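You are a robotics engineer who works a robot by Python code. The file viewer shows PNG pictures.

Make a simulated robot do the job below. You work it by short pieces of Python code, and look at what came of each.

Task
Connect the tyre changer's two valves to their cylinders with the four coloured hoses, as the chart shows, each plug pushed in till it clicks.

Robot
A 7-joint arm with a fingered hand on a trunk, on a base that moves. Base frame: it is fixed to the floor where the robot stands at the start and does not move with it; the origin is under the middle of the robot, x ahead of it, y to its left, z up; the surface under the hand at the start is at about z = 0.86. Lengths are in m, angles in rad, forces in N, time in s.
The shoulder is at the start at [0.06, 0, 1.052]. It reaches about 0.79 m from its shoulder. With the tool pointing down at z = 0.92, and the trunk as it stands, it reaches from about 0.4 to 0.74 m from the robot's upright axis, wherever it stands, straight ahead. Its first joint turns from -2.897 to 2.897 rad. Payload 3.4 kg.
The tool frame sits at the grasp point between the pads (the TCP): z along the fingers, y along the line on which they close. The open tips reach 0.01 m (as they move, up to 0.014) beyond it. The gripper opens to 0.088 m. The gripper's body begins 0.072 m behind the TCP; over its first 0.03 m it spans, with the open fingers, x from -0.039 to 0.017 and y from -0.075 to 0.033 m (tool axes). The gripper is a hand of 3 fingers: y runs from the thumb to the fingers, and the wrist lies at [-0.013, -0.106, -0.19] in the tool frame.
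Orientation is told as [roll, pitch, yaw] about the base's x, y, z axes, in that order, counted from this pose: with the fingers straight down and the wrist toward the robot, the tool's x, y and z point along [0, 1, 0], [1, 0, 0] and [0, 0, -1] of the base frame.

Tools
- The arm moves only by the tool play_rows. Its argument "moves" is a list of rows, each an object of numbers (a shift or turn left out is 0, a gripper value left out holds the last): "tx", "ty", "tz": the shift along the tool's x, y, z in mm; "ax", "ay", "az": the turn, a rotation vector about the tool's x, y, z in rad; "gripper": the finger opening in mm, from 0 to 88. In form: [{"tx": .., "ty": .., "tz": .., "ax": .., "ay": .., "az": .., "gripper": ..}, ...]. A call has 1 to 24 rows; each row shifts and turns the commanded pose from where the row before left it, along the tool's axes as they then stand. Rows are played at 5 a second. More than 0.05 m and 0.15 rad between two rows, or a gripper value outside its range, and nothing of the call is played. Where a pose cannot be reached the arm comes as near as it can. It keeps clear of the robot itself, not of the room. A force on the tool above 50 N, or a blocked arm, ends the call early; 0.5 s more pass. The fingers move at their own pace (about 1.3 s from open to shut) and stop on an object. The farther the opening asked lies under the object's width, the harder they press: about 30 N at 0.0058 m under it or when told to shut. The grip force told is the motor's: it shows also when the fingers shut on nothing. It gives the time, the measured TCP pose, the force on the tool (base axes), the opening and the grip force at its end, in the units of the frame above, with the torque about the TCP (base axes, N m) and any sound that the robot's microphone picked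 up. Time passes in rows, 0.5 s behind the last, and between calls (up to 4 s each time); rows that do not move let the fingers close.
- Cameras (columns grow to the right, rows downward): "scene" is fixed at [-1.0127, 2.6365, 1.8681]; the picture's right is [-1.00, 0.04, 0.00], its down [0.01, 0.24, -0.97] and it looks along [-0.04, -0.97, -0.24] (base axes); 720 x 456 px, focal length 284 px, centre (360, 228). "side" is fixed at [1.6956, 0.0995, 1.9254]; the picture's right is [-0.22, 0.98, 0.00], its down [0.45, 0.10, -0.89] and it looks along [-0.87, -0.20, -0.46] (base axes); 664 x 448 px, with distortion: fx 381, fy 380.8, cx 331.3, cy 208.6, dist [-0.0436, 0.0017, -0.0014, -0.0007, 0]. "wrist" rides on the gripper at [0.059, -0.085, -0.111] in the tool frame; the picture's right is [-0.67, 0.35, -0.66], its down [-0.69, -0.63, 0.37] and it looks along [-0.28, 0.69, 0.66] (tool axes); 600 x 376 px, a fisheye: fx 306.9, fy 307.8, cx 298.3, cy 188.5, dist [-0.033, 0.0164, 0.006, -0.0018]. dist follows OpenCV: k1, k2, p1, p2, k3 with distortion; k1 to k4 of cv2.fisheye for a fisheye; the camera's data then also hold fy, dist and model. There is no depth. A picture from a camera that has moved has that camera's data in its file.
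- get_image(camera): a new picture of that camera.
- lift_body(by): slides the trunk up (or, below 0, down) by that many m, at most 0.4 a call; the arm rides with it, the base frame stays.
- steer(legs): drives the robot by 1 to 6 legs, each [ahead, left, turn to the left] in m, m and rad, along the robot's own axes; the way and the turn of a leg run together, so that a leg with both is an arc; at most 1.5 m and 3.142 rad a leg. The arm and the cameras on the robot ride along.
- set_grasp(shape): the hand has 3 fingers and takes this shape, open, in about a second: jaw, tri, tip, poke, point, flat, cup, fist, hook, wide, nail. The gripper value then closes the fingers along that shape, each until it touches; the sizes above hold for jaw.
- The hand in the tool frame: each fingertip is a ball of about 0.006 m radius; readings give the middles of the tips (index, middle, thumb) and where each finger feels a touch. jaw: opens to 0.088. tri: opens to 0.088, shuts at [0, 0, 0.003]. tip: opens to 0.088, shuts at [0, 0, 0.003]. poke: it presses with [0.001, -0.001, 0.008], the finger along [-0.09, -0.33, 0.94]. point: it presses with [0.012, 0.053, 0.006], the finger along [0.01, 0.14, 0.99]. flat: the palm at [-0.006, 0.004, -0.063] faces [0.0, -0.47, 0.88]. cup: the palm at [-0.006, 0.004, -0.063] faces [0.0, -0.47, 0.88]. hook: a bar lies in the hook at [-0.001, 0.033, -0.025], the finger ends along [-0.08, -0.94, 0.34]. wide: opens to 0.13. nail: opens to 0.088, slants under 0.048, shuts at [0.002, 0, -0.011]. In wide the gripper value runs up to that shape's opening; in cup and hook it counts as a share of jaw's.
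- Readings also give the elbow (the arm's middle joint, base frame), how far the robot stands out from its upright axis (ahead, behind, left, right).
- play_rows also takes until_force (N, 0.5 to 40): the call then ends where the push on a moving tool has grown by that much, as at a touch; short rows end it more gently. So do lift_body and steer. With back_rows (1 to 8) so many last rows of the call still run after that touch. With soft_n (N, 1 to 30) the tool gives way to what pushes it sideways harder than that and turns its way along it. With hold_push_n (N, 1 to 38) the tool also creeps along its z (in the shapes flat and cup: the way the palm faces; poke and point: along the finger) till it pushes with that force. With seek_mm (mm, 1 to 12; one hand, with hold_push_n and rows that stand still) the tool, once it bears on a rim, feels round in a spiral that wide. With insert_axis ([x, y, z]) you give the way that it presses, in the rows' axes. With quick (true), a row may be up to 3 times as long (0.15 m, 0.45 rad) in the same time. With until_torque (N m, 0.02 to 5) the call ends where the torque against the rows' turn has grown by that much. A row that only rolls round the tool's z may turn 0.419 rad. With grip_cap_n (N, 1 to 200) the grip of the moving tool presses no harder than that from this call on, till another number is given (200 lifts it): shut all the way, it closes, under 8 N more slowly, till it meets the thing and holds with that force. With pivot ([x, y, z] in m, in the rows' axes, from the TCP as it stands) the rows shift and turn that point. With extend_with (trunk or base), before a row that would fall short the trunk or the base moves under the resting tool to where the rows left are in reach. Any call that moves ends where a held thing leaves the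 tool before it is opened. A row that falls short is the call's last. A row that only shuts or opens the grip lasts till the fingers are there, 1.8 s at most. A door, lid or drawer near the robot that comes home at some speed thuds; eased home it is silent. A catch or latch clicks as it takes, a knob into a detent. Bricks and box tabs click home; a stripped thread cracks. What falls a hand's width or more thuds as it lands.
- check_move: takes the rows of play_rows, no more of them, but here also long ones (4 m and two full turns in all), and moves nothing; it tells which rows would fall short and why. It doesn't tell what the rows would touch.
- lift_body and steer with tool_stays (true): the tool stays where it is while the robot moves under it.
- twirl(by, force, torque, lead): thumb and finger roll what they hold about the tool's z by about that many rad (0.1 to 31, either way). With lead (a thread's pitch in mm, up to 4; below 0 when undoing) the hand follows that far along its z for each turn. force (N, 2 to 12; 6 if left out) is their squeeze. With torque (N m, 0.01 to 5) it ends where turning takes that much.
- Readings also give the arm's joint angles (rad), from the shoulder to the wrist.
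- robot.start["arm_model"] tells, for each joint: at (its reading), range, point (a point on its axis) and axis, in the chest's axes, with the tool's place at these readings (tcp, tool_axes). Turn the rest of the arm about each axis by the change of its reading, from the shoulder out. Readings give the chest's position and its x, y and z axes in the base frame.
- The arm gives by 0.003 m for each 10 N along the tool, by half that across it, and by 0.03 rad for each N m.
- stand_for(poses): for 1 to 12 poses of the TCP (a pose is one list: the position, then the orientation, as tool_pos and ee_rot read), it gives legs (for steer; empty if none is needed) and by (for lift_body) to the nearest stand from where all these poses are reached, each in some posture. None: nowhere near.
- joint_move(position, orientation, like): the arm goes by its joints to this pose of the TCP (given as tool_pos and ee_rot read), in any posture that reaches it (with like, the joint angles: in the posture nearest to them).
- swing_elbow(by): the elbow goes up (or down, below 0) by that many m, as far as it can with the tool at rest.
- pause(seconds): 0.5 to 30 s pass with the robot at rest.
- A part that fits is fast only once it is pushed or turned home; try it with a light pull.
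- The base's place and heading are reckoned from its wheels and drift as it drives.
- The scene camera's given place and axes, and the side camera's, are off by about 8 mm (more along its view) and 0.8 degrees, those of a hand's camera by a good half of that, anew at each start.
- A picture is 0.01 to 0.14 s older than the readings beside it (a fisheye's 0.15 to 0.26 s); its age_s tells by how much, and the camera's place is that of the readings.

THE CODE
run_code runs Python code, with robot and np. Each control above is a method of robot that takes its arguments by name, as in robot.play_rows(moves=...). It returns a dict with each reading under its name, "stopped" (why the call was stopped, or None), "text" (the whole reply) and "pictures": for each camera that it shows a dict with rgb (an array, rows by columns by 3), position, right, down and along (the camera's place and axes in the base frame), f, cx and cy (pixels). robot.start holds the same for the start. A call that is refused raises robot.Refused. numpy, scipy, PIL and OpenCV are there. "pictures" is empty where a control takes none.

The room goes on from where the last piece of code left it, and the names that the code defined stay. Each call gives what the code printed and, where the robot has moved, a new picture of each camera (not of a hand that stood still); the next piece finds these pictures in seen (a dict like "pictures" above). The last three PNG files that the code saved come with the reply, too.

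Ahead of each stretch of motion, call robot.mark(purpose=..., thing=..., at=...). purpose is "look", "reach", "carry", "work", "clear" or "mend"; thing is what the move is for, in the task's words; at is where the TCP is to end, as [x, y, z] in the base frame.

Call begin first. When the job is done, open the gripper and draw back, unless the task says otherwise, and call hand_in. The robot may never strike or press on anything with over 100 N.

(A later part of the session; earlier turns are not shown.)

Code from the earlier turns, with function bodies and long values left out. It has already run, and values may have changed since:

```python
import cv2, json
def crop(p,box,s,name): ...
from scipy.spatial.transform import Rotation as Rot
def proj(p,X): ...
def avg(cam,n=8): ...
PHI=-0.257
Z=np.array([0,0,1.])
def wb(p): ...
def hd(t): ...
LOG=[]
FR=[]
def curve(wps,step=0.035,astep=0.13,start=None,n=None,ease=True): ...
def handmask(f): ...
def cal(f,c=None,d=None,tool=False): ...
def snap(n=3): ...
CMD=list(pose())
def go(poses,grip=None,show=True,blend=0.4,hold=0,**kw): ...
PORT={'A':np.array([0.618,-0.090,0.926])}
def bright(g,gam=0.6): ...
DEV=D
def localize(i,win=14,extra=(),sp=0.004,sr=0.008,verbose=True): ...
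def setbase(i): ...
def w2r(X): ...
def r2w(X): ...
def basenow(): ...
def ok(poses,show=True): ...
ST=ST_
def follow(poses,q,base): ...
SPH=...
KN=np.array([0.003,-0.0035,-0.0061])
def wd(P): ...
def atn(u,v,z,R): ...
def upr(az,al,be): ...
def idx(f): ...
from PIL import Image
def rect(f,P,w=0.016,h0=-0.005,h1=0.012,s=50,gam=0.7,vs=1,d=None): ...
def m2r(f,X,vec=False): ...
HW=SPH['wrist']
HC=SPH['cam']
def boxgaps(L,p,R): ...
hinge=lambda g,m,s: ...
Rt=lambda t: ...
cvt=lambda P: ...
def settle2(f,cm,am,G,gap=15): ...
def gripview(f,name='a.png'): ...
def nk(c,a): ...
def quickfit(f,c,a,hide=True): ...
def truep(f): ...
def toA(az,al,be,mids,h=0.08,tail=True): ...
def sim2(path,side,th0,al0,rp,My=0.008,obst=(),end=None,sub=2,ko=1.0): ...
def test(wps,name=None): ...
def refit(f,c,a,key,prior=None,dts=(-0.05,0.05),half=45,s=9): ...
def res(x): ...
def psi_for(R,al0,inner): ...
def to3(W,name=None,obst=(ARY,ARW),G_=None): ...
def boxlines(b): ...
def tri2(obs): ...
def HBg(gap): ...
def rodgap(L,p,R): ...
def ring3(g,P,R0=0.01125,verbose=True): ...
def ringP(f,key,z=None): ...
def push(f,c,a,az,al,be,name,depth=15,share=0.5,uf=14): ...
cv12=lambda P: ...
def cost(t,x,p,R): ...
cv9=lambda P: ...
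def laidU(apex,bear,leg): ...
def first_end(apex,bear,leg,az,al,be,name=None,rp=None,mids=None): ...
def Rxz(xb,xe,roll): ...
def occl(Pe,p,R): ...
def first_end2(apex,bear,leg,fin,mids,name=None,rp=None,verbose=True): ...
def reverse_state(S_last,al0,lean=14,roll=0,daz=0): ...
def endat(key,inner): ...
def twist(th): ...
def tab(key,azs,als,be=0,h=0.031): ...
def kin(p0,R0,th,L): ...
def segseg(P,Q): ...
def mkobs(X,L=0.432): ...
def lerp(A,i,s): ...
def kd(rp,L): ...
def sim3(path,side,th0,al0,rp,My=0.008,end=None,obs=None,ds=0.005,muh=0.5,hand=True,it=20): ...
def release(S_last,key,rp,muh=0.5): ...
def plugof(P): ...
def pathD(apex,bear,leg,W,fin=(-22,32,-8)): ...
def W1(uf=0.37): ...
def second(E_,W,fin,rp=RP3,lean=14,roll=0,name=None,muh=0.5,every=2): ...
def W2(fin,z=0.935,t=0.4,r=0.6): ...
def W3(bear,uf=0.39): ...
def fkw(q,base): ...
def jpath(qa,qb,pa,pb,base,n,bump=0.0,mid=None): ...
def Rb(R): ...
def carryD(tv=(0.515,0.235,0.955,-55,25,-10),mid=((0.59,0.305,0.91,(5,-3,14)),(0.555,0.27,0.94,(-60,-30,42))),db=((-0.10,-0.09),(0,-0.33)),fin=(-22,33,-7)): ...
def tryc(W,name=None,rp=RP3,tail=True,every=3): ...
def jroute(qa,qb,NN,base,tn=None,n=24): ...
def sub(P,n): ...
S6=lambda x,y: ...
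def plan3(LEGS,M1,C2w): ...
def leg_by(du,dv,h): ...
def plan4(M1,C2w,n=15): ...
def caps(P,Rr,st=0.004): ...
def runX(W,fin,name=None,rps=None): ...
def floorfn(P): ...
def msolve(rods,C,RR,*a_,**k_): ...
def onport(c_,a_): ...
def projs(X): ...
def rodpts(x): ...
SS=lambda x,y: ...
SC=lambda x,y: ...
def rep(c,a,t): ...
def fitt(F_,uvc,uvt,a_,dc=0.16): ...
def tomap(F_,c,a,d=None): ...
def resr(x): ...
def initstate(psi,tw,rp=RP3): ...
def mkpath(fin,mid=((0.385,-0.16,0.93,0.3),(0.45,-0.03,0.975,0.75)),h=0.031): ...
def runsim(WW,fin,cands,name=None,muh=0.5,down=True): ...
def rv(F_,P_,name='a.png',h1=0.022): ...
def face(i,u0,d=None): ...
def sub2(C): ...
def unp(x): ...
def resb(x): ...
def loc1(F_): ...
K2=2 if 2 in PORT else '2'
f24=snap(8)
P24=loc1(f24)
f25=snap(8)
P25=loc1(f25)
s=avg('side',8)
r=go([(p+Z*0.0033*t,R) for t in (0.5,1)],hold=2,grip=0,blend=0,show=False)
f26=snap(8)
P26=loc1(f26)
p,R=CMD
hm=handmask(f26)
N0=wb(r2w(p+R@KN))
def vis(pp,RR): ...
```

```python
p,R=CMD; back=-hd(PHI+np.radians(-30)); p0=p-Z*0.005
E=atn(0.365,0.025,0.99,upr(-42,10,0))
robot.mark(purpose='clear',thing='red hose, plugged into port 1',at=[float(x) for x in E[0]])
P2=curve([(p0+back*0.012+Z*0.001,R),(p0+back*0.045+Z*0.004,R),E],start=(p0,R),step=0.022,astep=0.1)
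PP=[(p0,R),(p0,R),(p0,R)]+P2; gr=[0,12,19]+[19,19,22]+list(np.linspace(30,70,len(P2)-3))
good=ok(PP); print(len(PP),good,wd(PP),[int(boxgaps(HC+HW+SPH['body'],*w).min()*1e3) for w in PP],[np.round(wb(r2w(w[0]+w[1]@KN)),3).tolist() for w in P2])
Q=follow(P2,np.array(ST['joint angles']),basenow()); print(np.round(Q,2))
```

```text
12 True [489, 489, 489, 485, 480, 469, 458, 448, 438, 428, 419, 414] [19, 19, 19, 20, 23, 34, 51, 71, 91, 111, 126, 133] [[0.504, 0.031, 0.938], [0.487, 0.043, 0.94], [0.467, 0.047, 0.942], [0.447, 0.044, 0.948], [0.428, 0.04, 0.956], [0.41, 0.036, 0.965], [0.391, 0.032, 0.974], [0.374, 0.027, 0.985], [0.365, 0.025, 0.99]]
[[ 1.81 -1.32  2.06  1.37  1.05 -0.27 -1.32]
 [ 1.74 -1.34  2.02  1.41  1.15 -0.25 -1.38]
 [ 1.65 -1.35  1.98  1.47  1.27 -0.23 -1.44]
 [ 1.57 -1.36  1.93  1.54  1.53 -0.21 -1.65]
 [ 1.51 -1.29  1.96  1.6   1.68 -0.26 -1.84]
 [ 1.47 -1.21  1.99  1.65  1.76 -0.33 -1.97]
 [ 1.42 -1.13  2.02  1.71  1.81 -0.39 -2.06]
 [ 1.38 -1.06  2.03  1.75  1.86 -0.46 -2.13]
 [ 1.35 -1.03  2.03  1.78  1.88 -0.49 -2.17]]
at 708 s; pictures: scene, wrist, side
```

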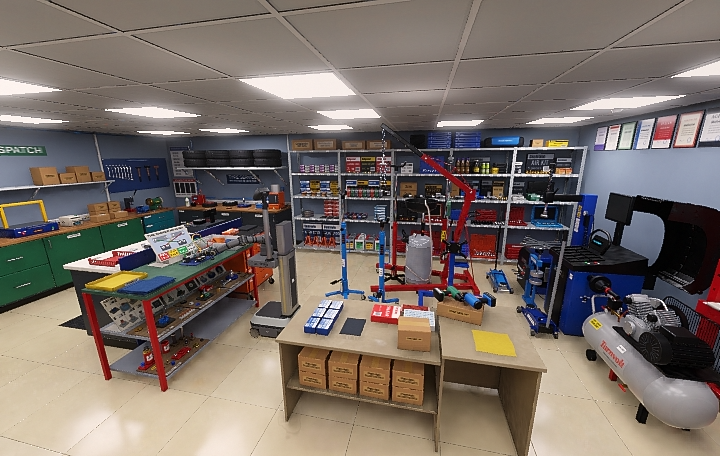

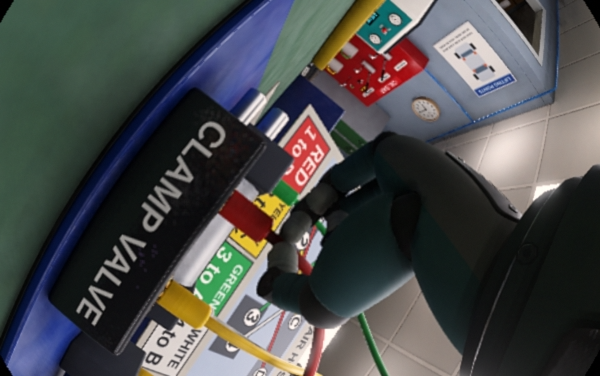

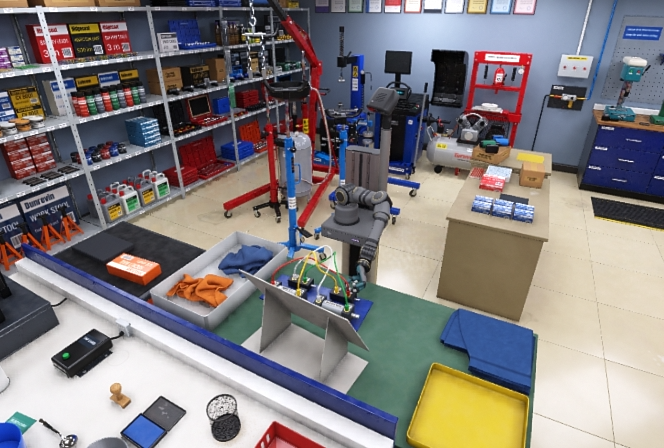

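```python
PP=[(p0,R),(p0,R)]+P2; gr=[0,19]+[19,19,22]+list(np.linspace(30,70,len(P2)-3))
r=go(PP,grip=gr,show=False); print(r['stopped'],r['contact_force'],r.get('heard'),r.get('touch'),r['finger_gap'])
f27=snap(10); localize(idx(f27))
Image.fromarray(bright(f27,0.75)['rgb']).resize((1800,1128),Image.LANCZOS).save('a.png')
s=avg('side',10); crop(s,(225,215,400,335),9,'b.png')
Image.fromarray(np.vstack([np.hstack([rect(f27,m2r(f27,PORT[k]),w=0.016,h0=-0.008,h1=0.040,s=10,gam=0.7) for k in ks]) for ks in (list(PORT)[:4],list(PORT)[4:])])).save('c.png')
```

```text
at [ 0.3648 -0.0798  0.992 ] off mm [ 1.6 -0.3  0.1] rot [0.001 0.004 0.003]
None [0.9, -0.4, -0.6] None None 0.0701
localized 373 inl 371 med px 0.13 dev [ 2.3  7.  -0.1  0.4  1.1  6.4] sd [0.3 0.8 0.5 0.6 1.3 2. ] extra []
at 711 s; pictures: scene, wrist, side, a.png, b.png, c.png
```

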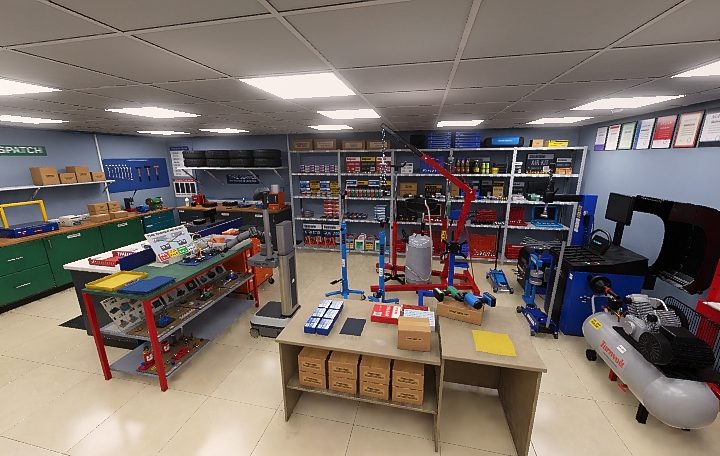

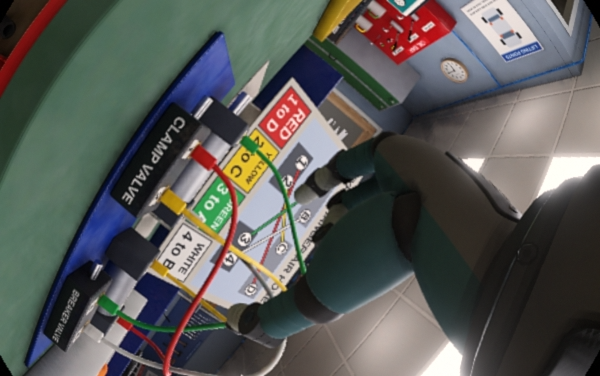

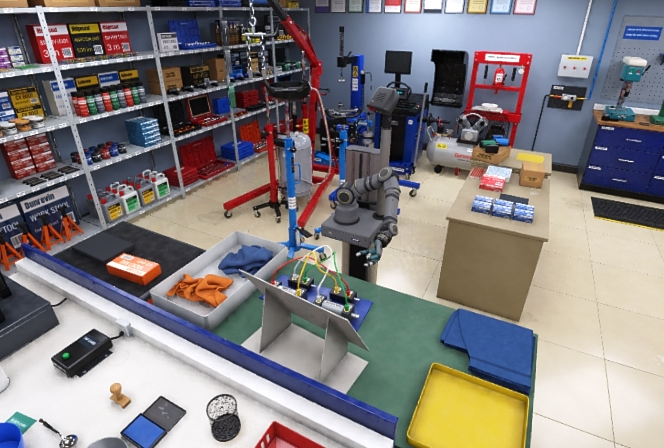

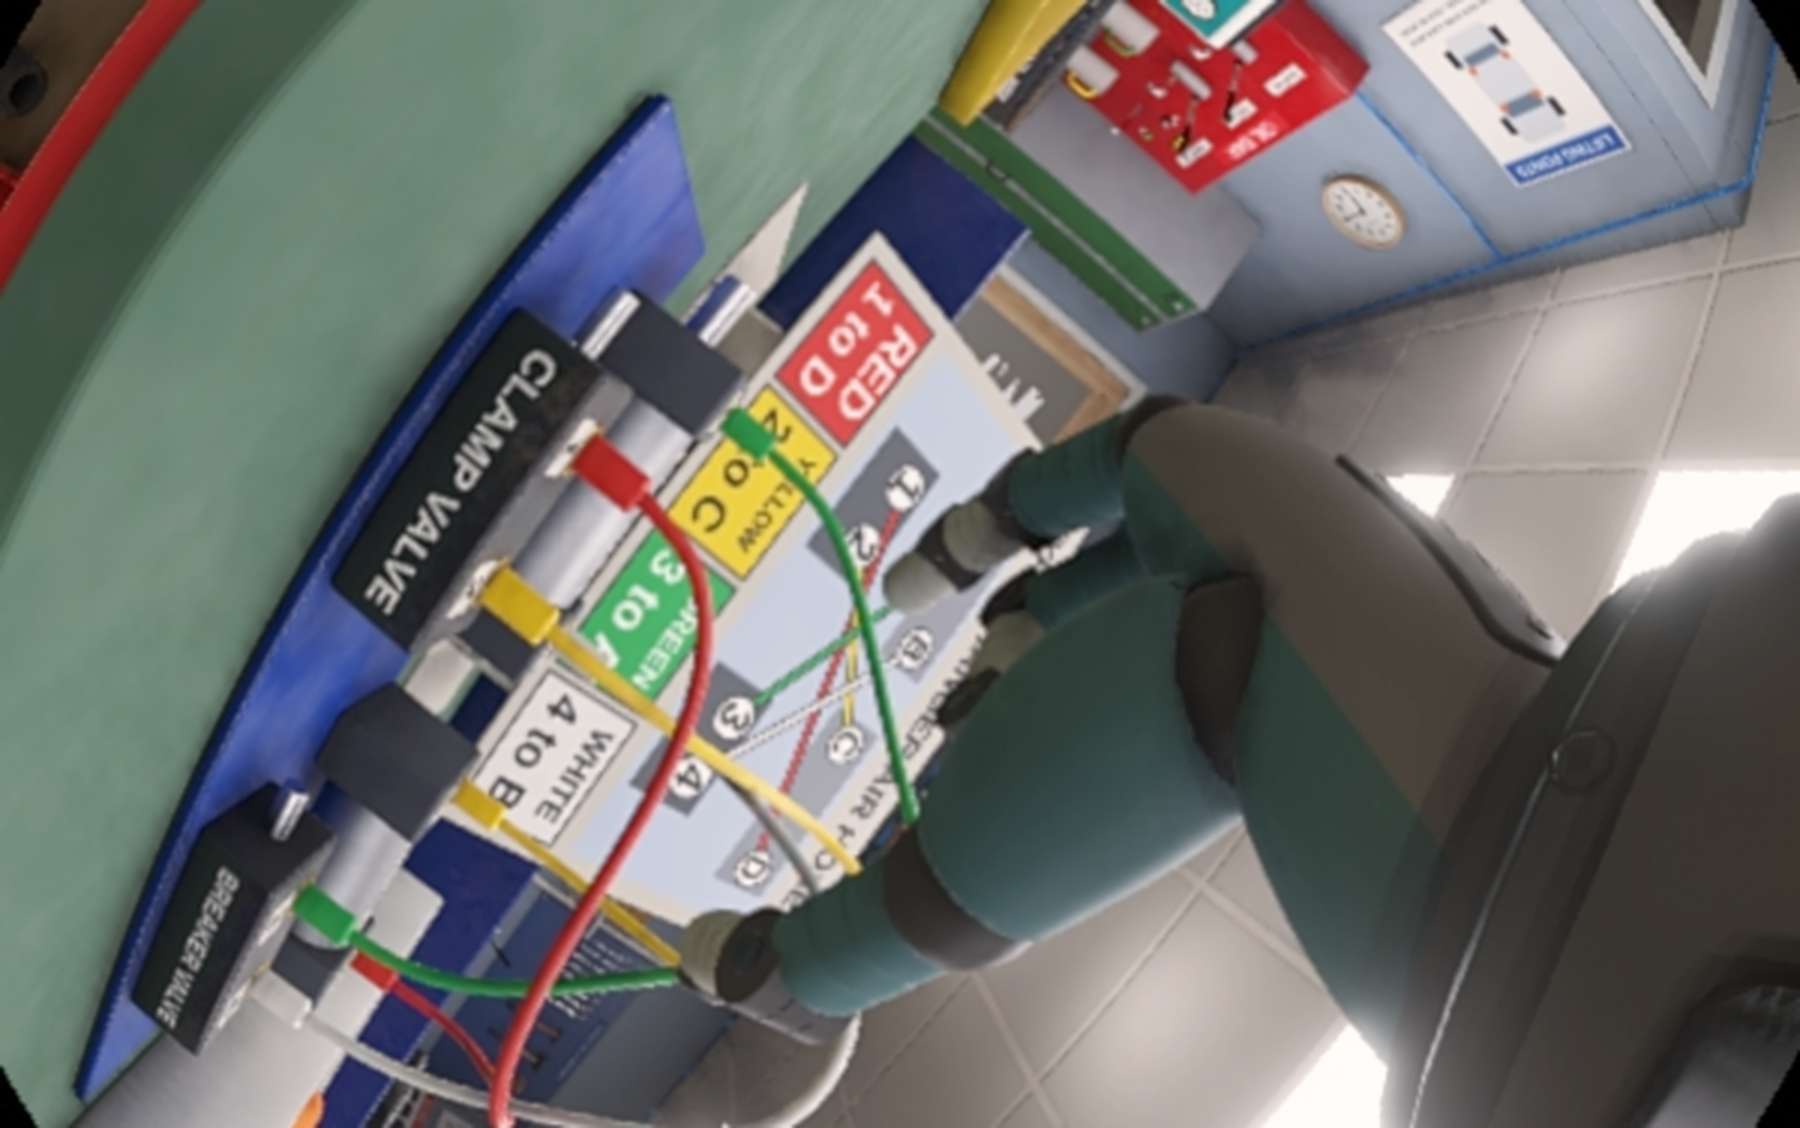

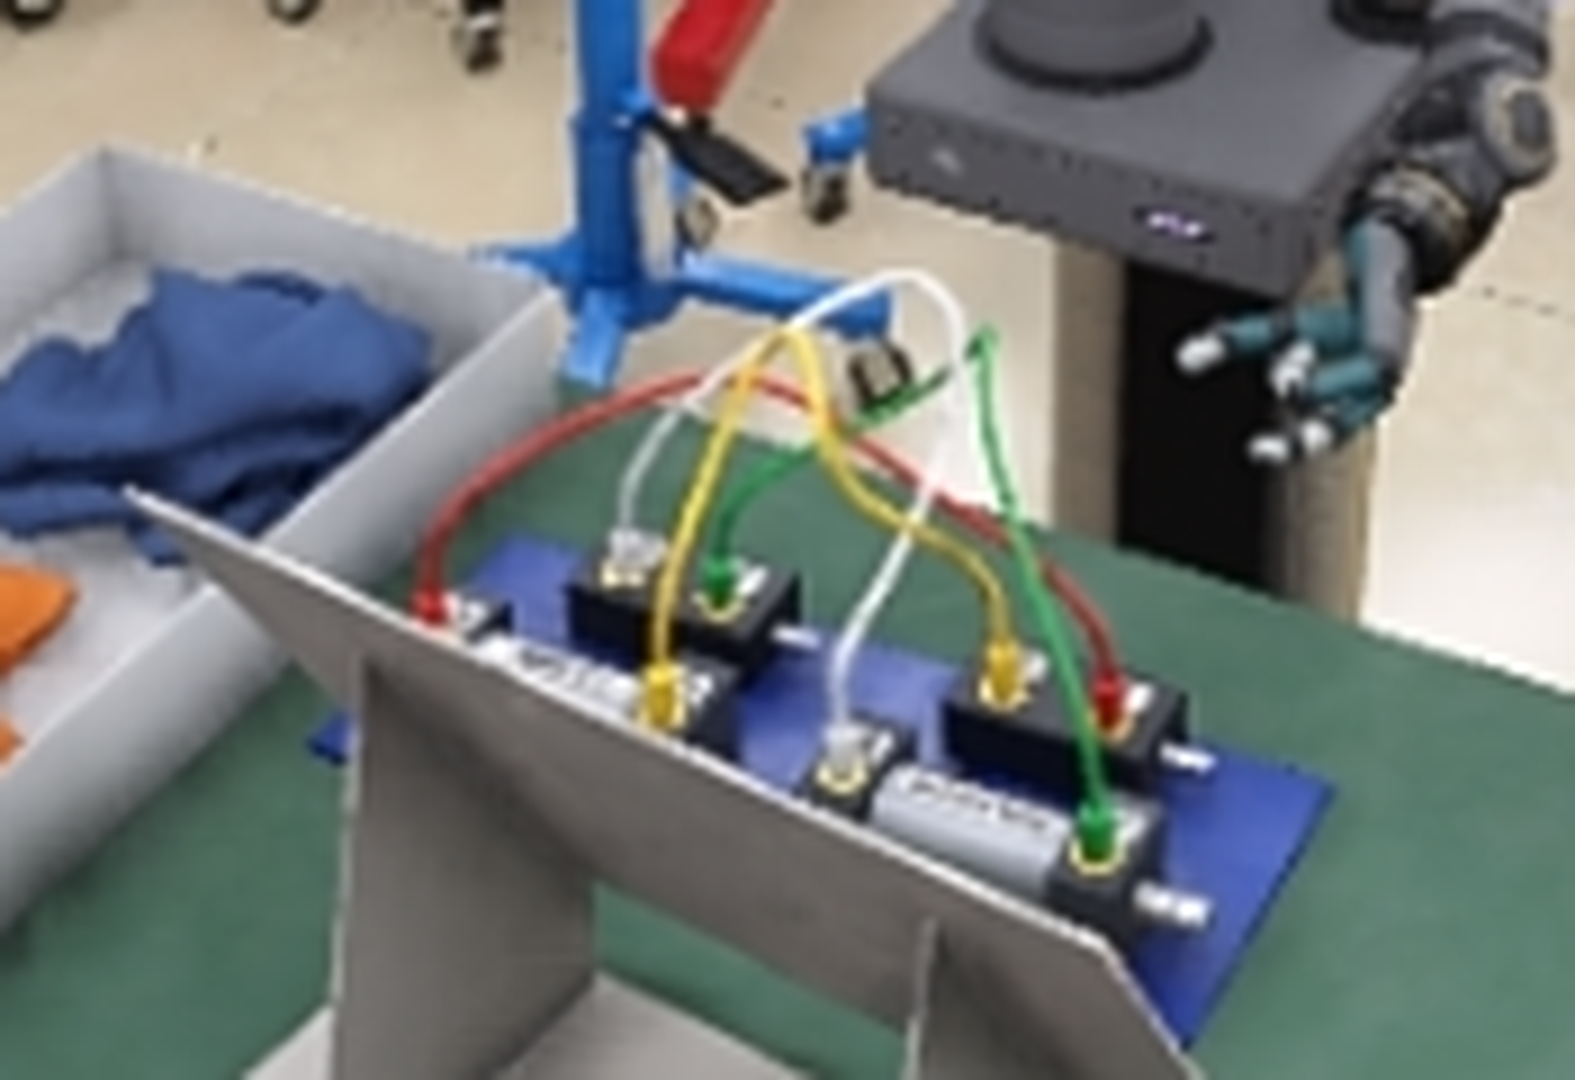

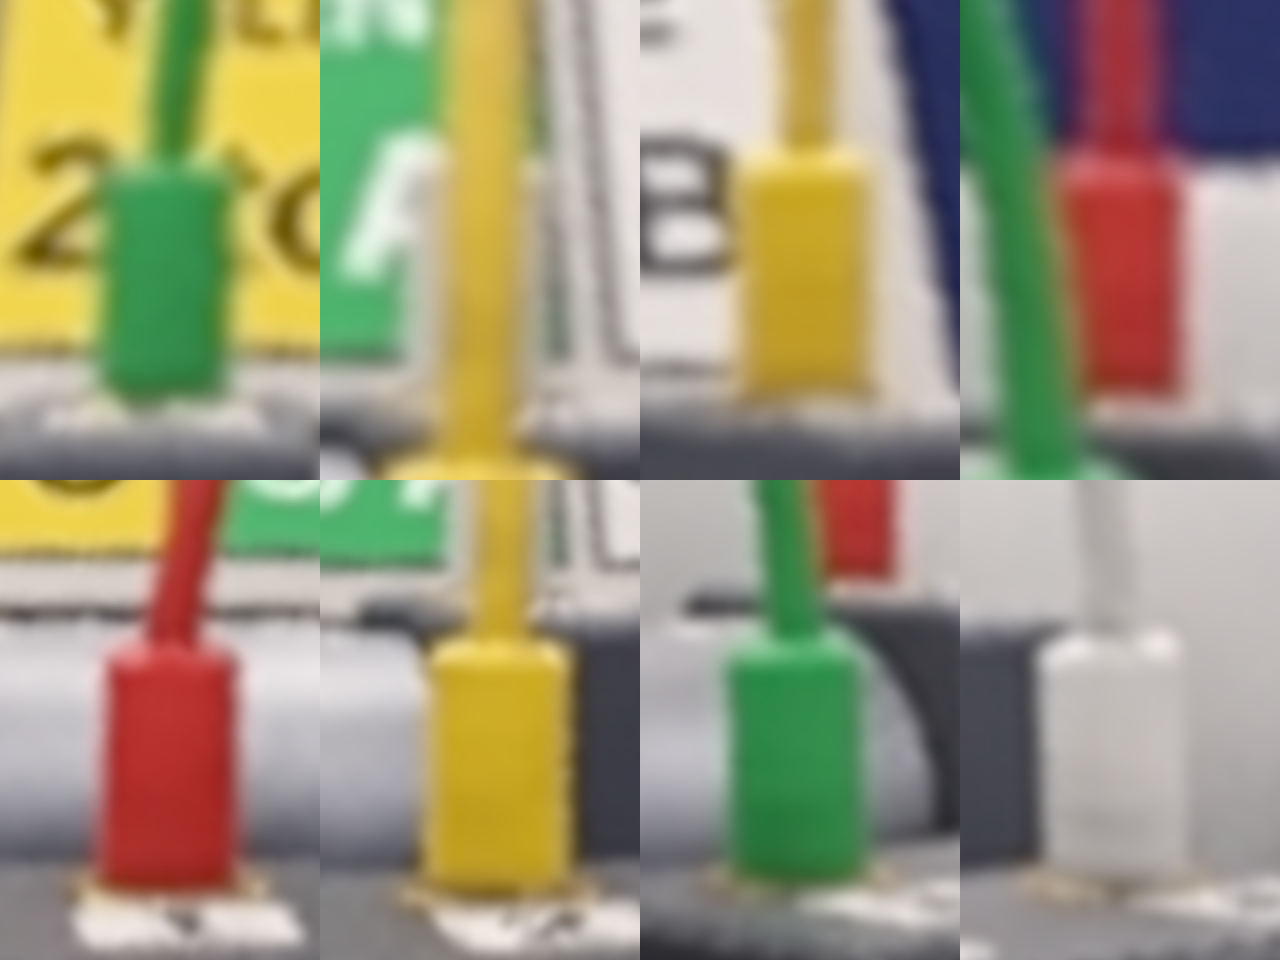

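```python
s0=robot.start['pictures']['side']['rgb']; s=avg('side',10)
A_=Image.fromarray(s0).crop((130,170,560,448)); B_=Image.fromarray(s['rgb']).crop((130,170,560,448))
D_=np.abs(cv2.GaussianBlur(s0.astype(np.float32),(0,0),1)-cv2.GaussianBlur(s['rgb'].astype(np.float32),(0,0),1)).max(2)
C_=Image.fromarray(np.clip(D_*4,0,255).astype(np.uint8)).convert('RGB').crop((130,170,560,448))
im=Image.new('RGB',(1720,1112)); im.paste(A_.resize((860,556),Image.LANCZOS),(0,0)); im.paste(B_.resize((860,556),Image.LANCZOS),(860,0)); im.paste(C_.resize((860,556),Image.LANCZOS),(0,556)); im.save('a.png')
print([(L.get('time_s'),L['heard']) for L in LOG if L.get('heard')])
```

```text
[(273.2, 'snap'), (308.4, 'snap'), (357.6, 'snap'), (385.7, 'snap'), (390.7, 'pop'), (444.9, 'snap'), (475.3, 'thud'), (501.4, 'snap'), (536.2, 'snap'), (705.5, 'snap')]
at 711 s; pictures: a.png
```

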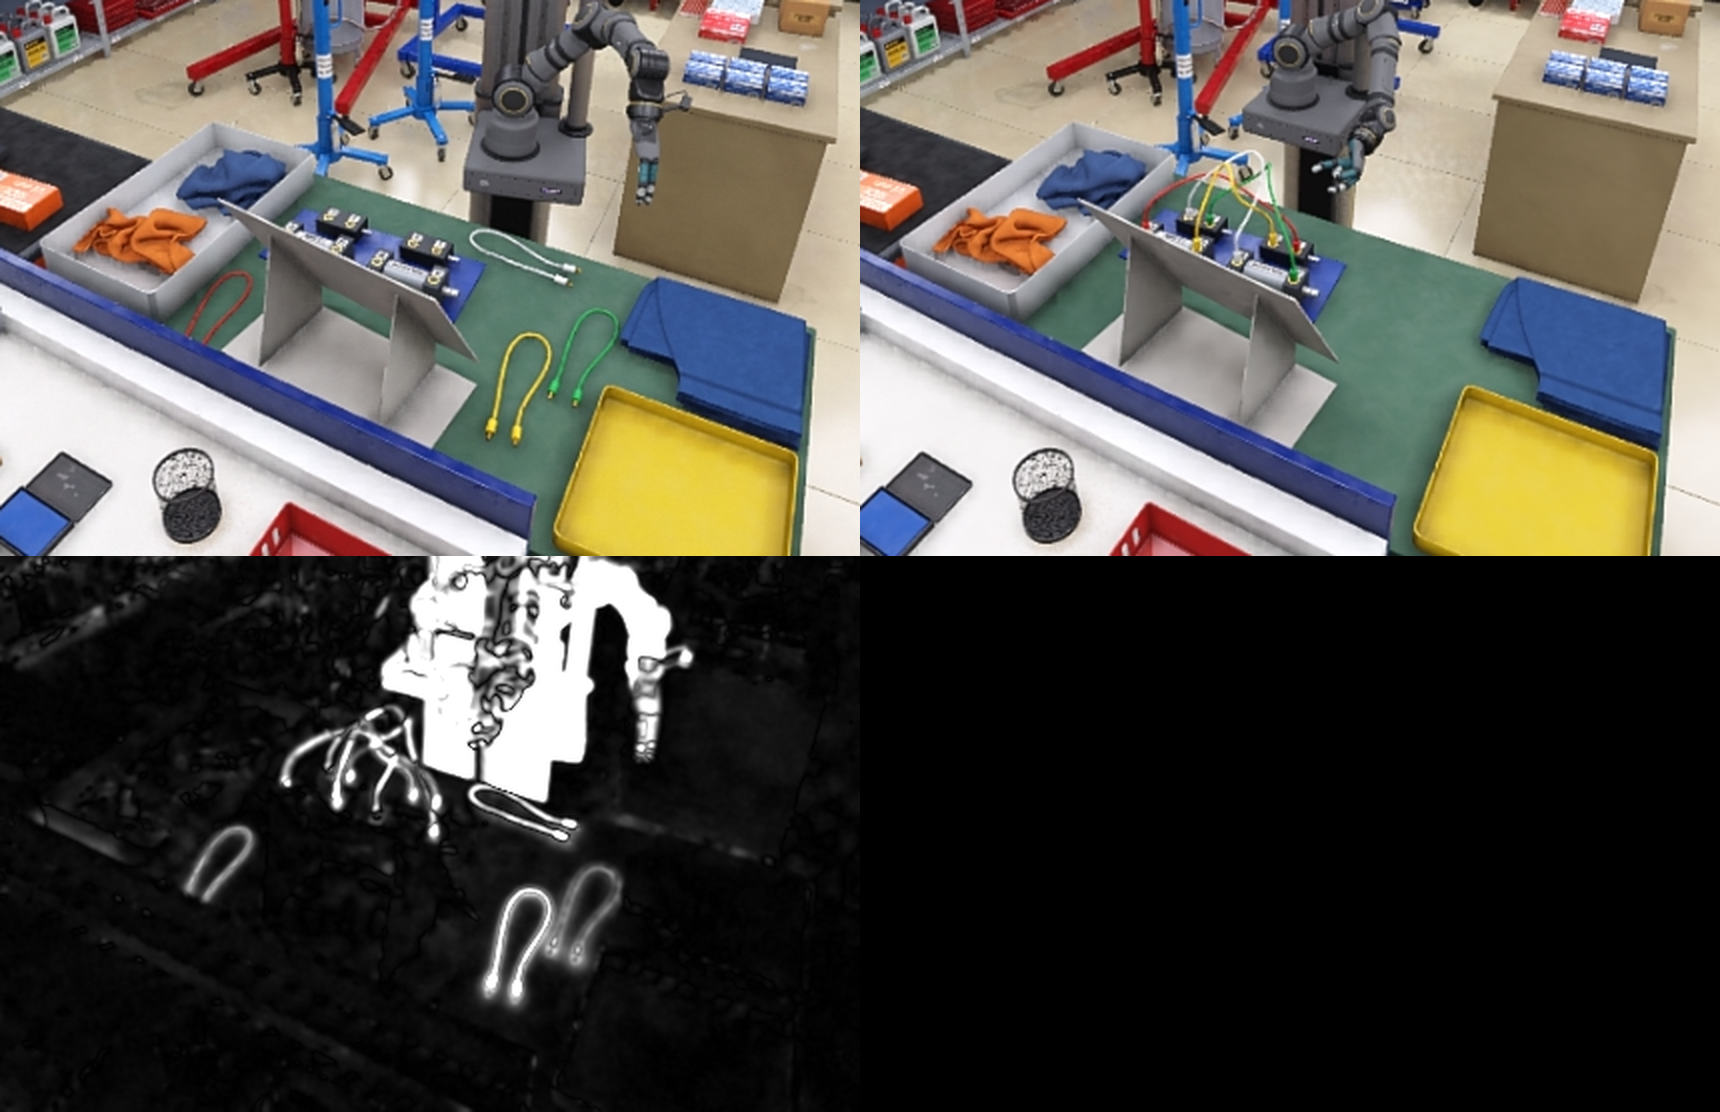

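```python
for L in LOG:
    t=L.get('time_s',0)
    if 628<t<668 or 497<t<508 or 530<t<543: print(t,L['tool_pos'],L['contact_force'],L.get('heard'),(L.get('stopped') or '')[:45],L['finger_gap'])
ims=[]
for i in range(220,230):
    F_=FR[i]; d_=DEV.get(i,DEV[max(j for j in DEV if j<=i)]); g_=cal(F_,d=d_); rg=np.linalg.norm(PORT['D']-g_['position'])
    if rg<0.2:
        Rm_=Rot.from_rotvec(d_[3:]).as_matrix().T; Pr=F_['tp']+Rm_@(PORT['D']-F_['tp']-d_[:3]); ims.append(rect(F_,Pr,w=0.013,h0=-0.006,h1=0.038,s=11,gam=0.65)); print(i,F_['st']['time_s'],F_['st']['contact_force'],i in DEV)
Image.fromarray(np.hstack(ims)).save('a.png')
```

```text
498.5 [0.6186, -0.0971, 0.9637] [0.3, -1.8, 5.4] None stopped in row 6: the force on the tool chang 0.0
500.2 [0.6179, -0.0994, 0.9602] [2.2, -2.2, 15.3] None  0.0
501.4 [0.6172, -0.0994, 0.9572] [-1.0, 0.8, 12.6] snap  0.0
502.9 [0.619, -0.1002, 0.9615] [-0.2, 1.5, -6.6] None  0.0001
507.0 [0.6224, -0.0619, 0.9628] [-0.1, -0.5, 0.2] None  0.0202
531.3 [0.461, -0.3063, 0.9727] [0.5, -1.0, 0.4] None  0.0004
532.6 [0.4612, -0.3056, 0.9566] [0.2, 0.8, -0.8] None  0.0004
534.3 [0.4611, -0.3055, 0.943] [-0.6, 0.1, 2.0] None  0.0004
536.2 [0.4601, -0.3056, 0.934] [0.2, -0.1, 9.7] snap  0.0006
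537.3 [0.4604, -0.3055, 0.9337] [1.0, -2.2, 16.6] None  0.0009
538.9 [0.4593, -0.3058, 0.936] [0.5, 0.2, -4.6] None  0.0
630.7 [0.3461, -0.2113, 0.9541] [-0.5, 0.3, 0.1] None  0.0
646.7 [0.4487, -0.4176, 1.0053] [-1.5, 0.4, -0.5] None  0.0
649.5 [0.5495, -0.4215, 1.0034] [0.2, -0.9, 0.2] None  0.0
650.9 [0.553, -0.4223, 0.9814] [0.1, -0.6, -0.5] None  0.0
652.5 [0.5466, -0.4193, 0.9803] [-1.0, -0.2, 0.0] None  0.0
653.9 [0.545, -0.4195, 0.969] [-0.8, 0.6, 2.1] None  0.0
655.6 [0.5475, -0.4203, 0.9577] [-0.8, 1.6, 13.1] None  0.0
656.9 [0.5476, -0.4204, 0.9538] [0.4, 0.1, 12.0] None  0.0002
657.9 [0.5476, -0.4204, 0.9536] [0.2, -0.7, 16.3] None  0.0002
659.6 [0.5465, -0.4213, 0.9567] [0.6, 1.1, 0.7] None  0.0
661.4 [0.547, -0.4214, 0.96] [-1.0, 0.6, -7.8] None  0.0
662.3 [0.547, -0.4232, 0.9577] [0.3, -0.4, -0.2] None  0.0202
664.8 [0.4198, -0.4342, 0.9942] [0.3, -0.6, -0.4] None  0.0202
666.2 [0.3406, -0.5042, 0.9938] [-0.1, 0.0, 0.6] None  0.0202
220 652.5 [-1.0, -0.2, 0.0] True
221 653.9 [-0.8, 0.6, 2.1] True
222 655.6 [-0.8, 1.6, 13.1] True
223 656.9 [0.4, 0.1, 12.0] True
224 657.9 [0.2, -0.7, 16.3] True
225 659.6 [0.6, 1.1, 0.7] True
226 661.4 [-1.0, 0.6, -7.8] True
at 711 s; pictures: none, as the robot has not moved
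```

```python
print([I.shape for I in ims]); Image.fromarray(np.hstack(ims[2:])).resize((1430*5//4,484*5//4),Image.LANCZOS).save('d_seat.png')
```

```text
[(484, 286, 3), (484, 286, 3), (484, 286, 3), (484, 286, 3), (484, 286, 3), (484, 286, 3), (484, 286, 3)]
at 711 s; pictures: d_seat.png
```

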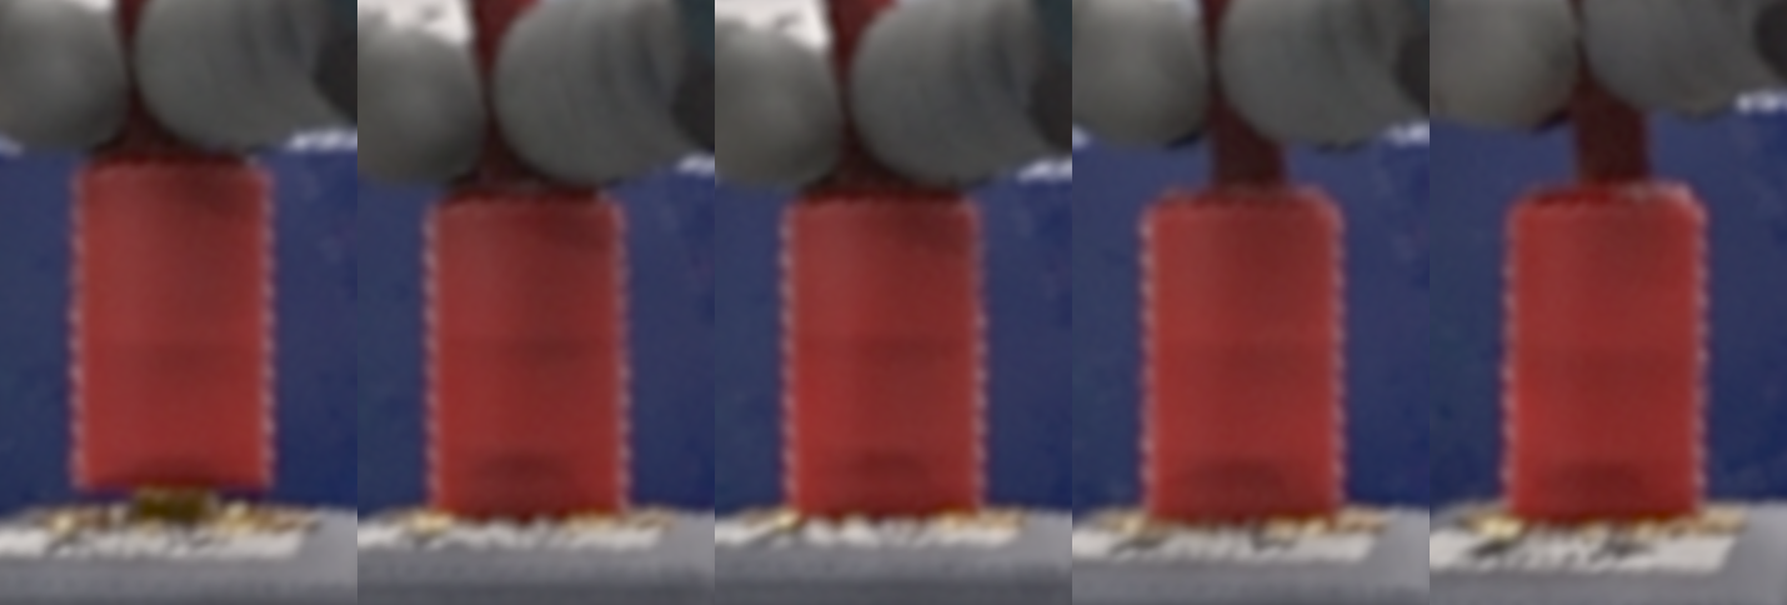

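Request:
hand_in()

```text
Handed in.
```

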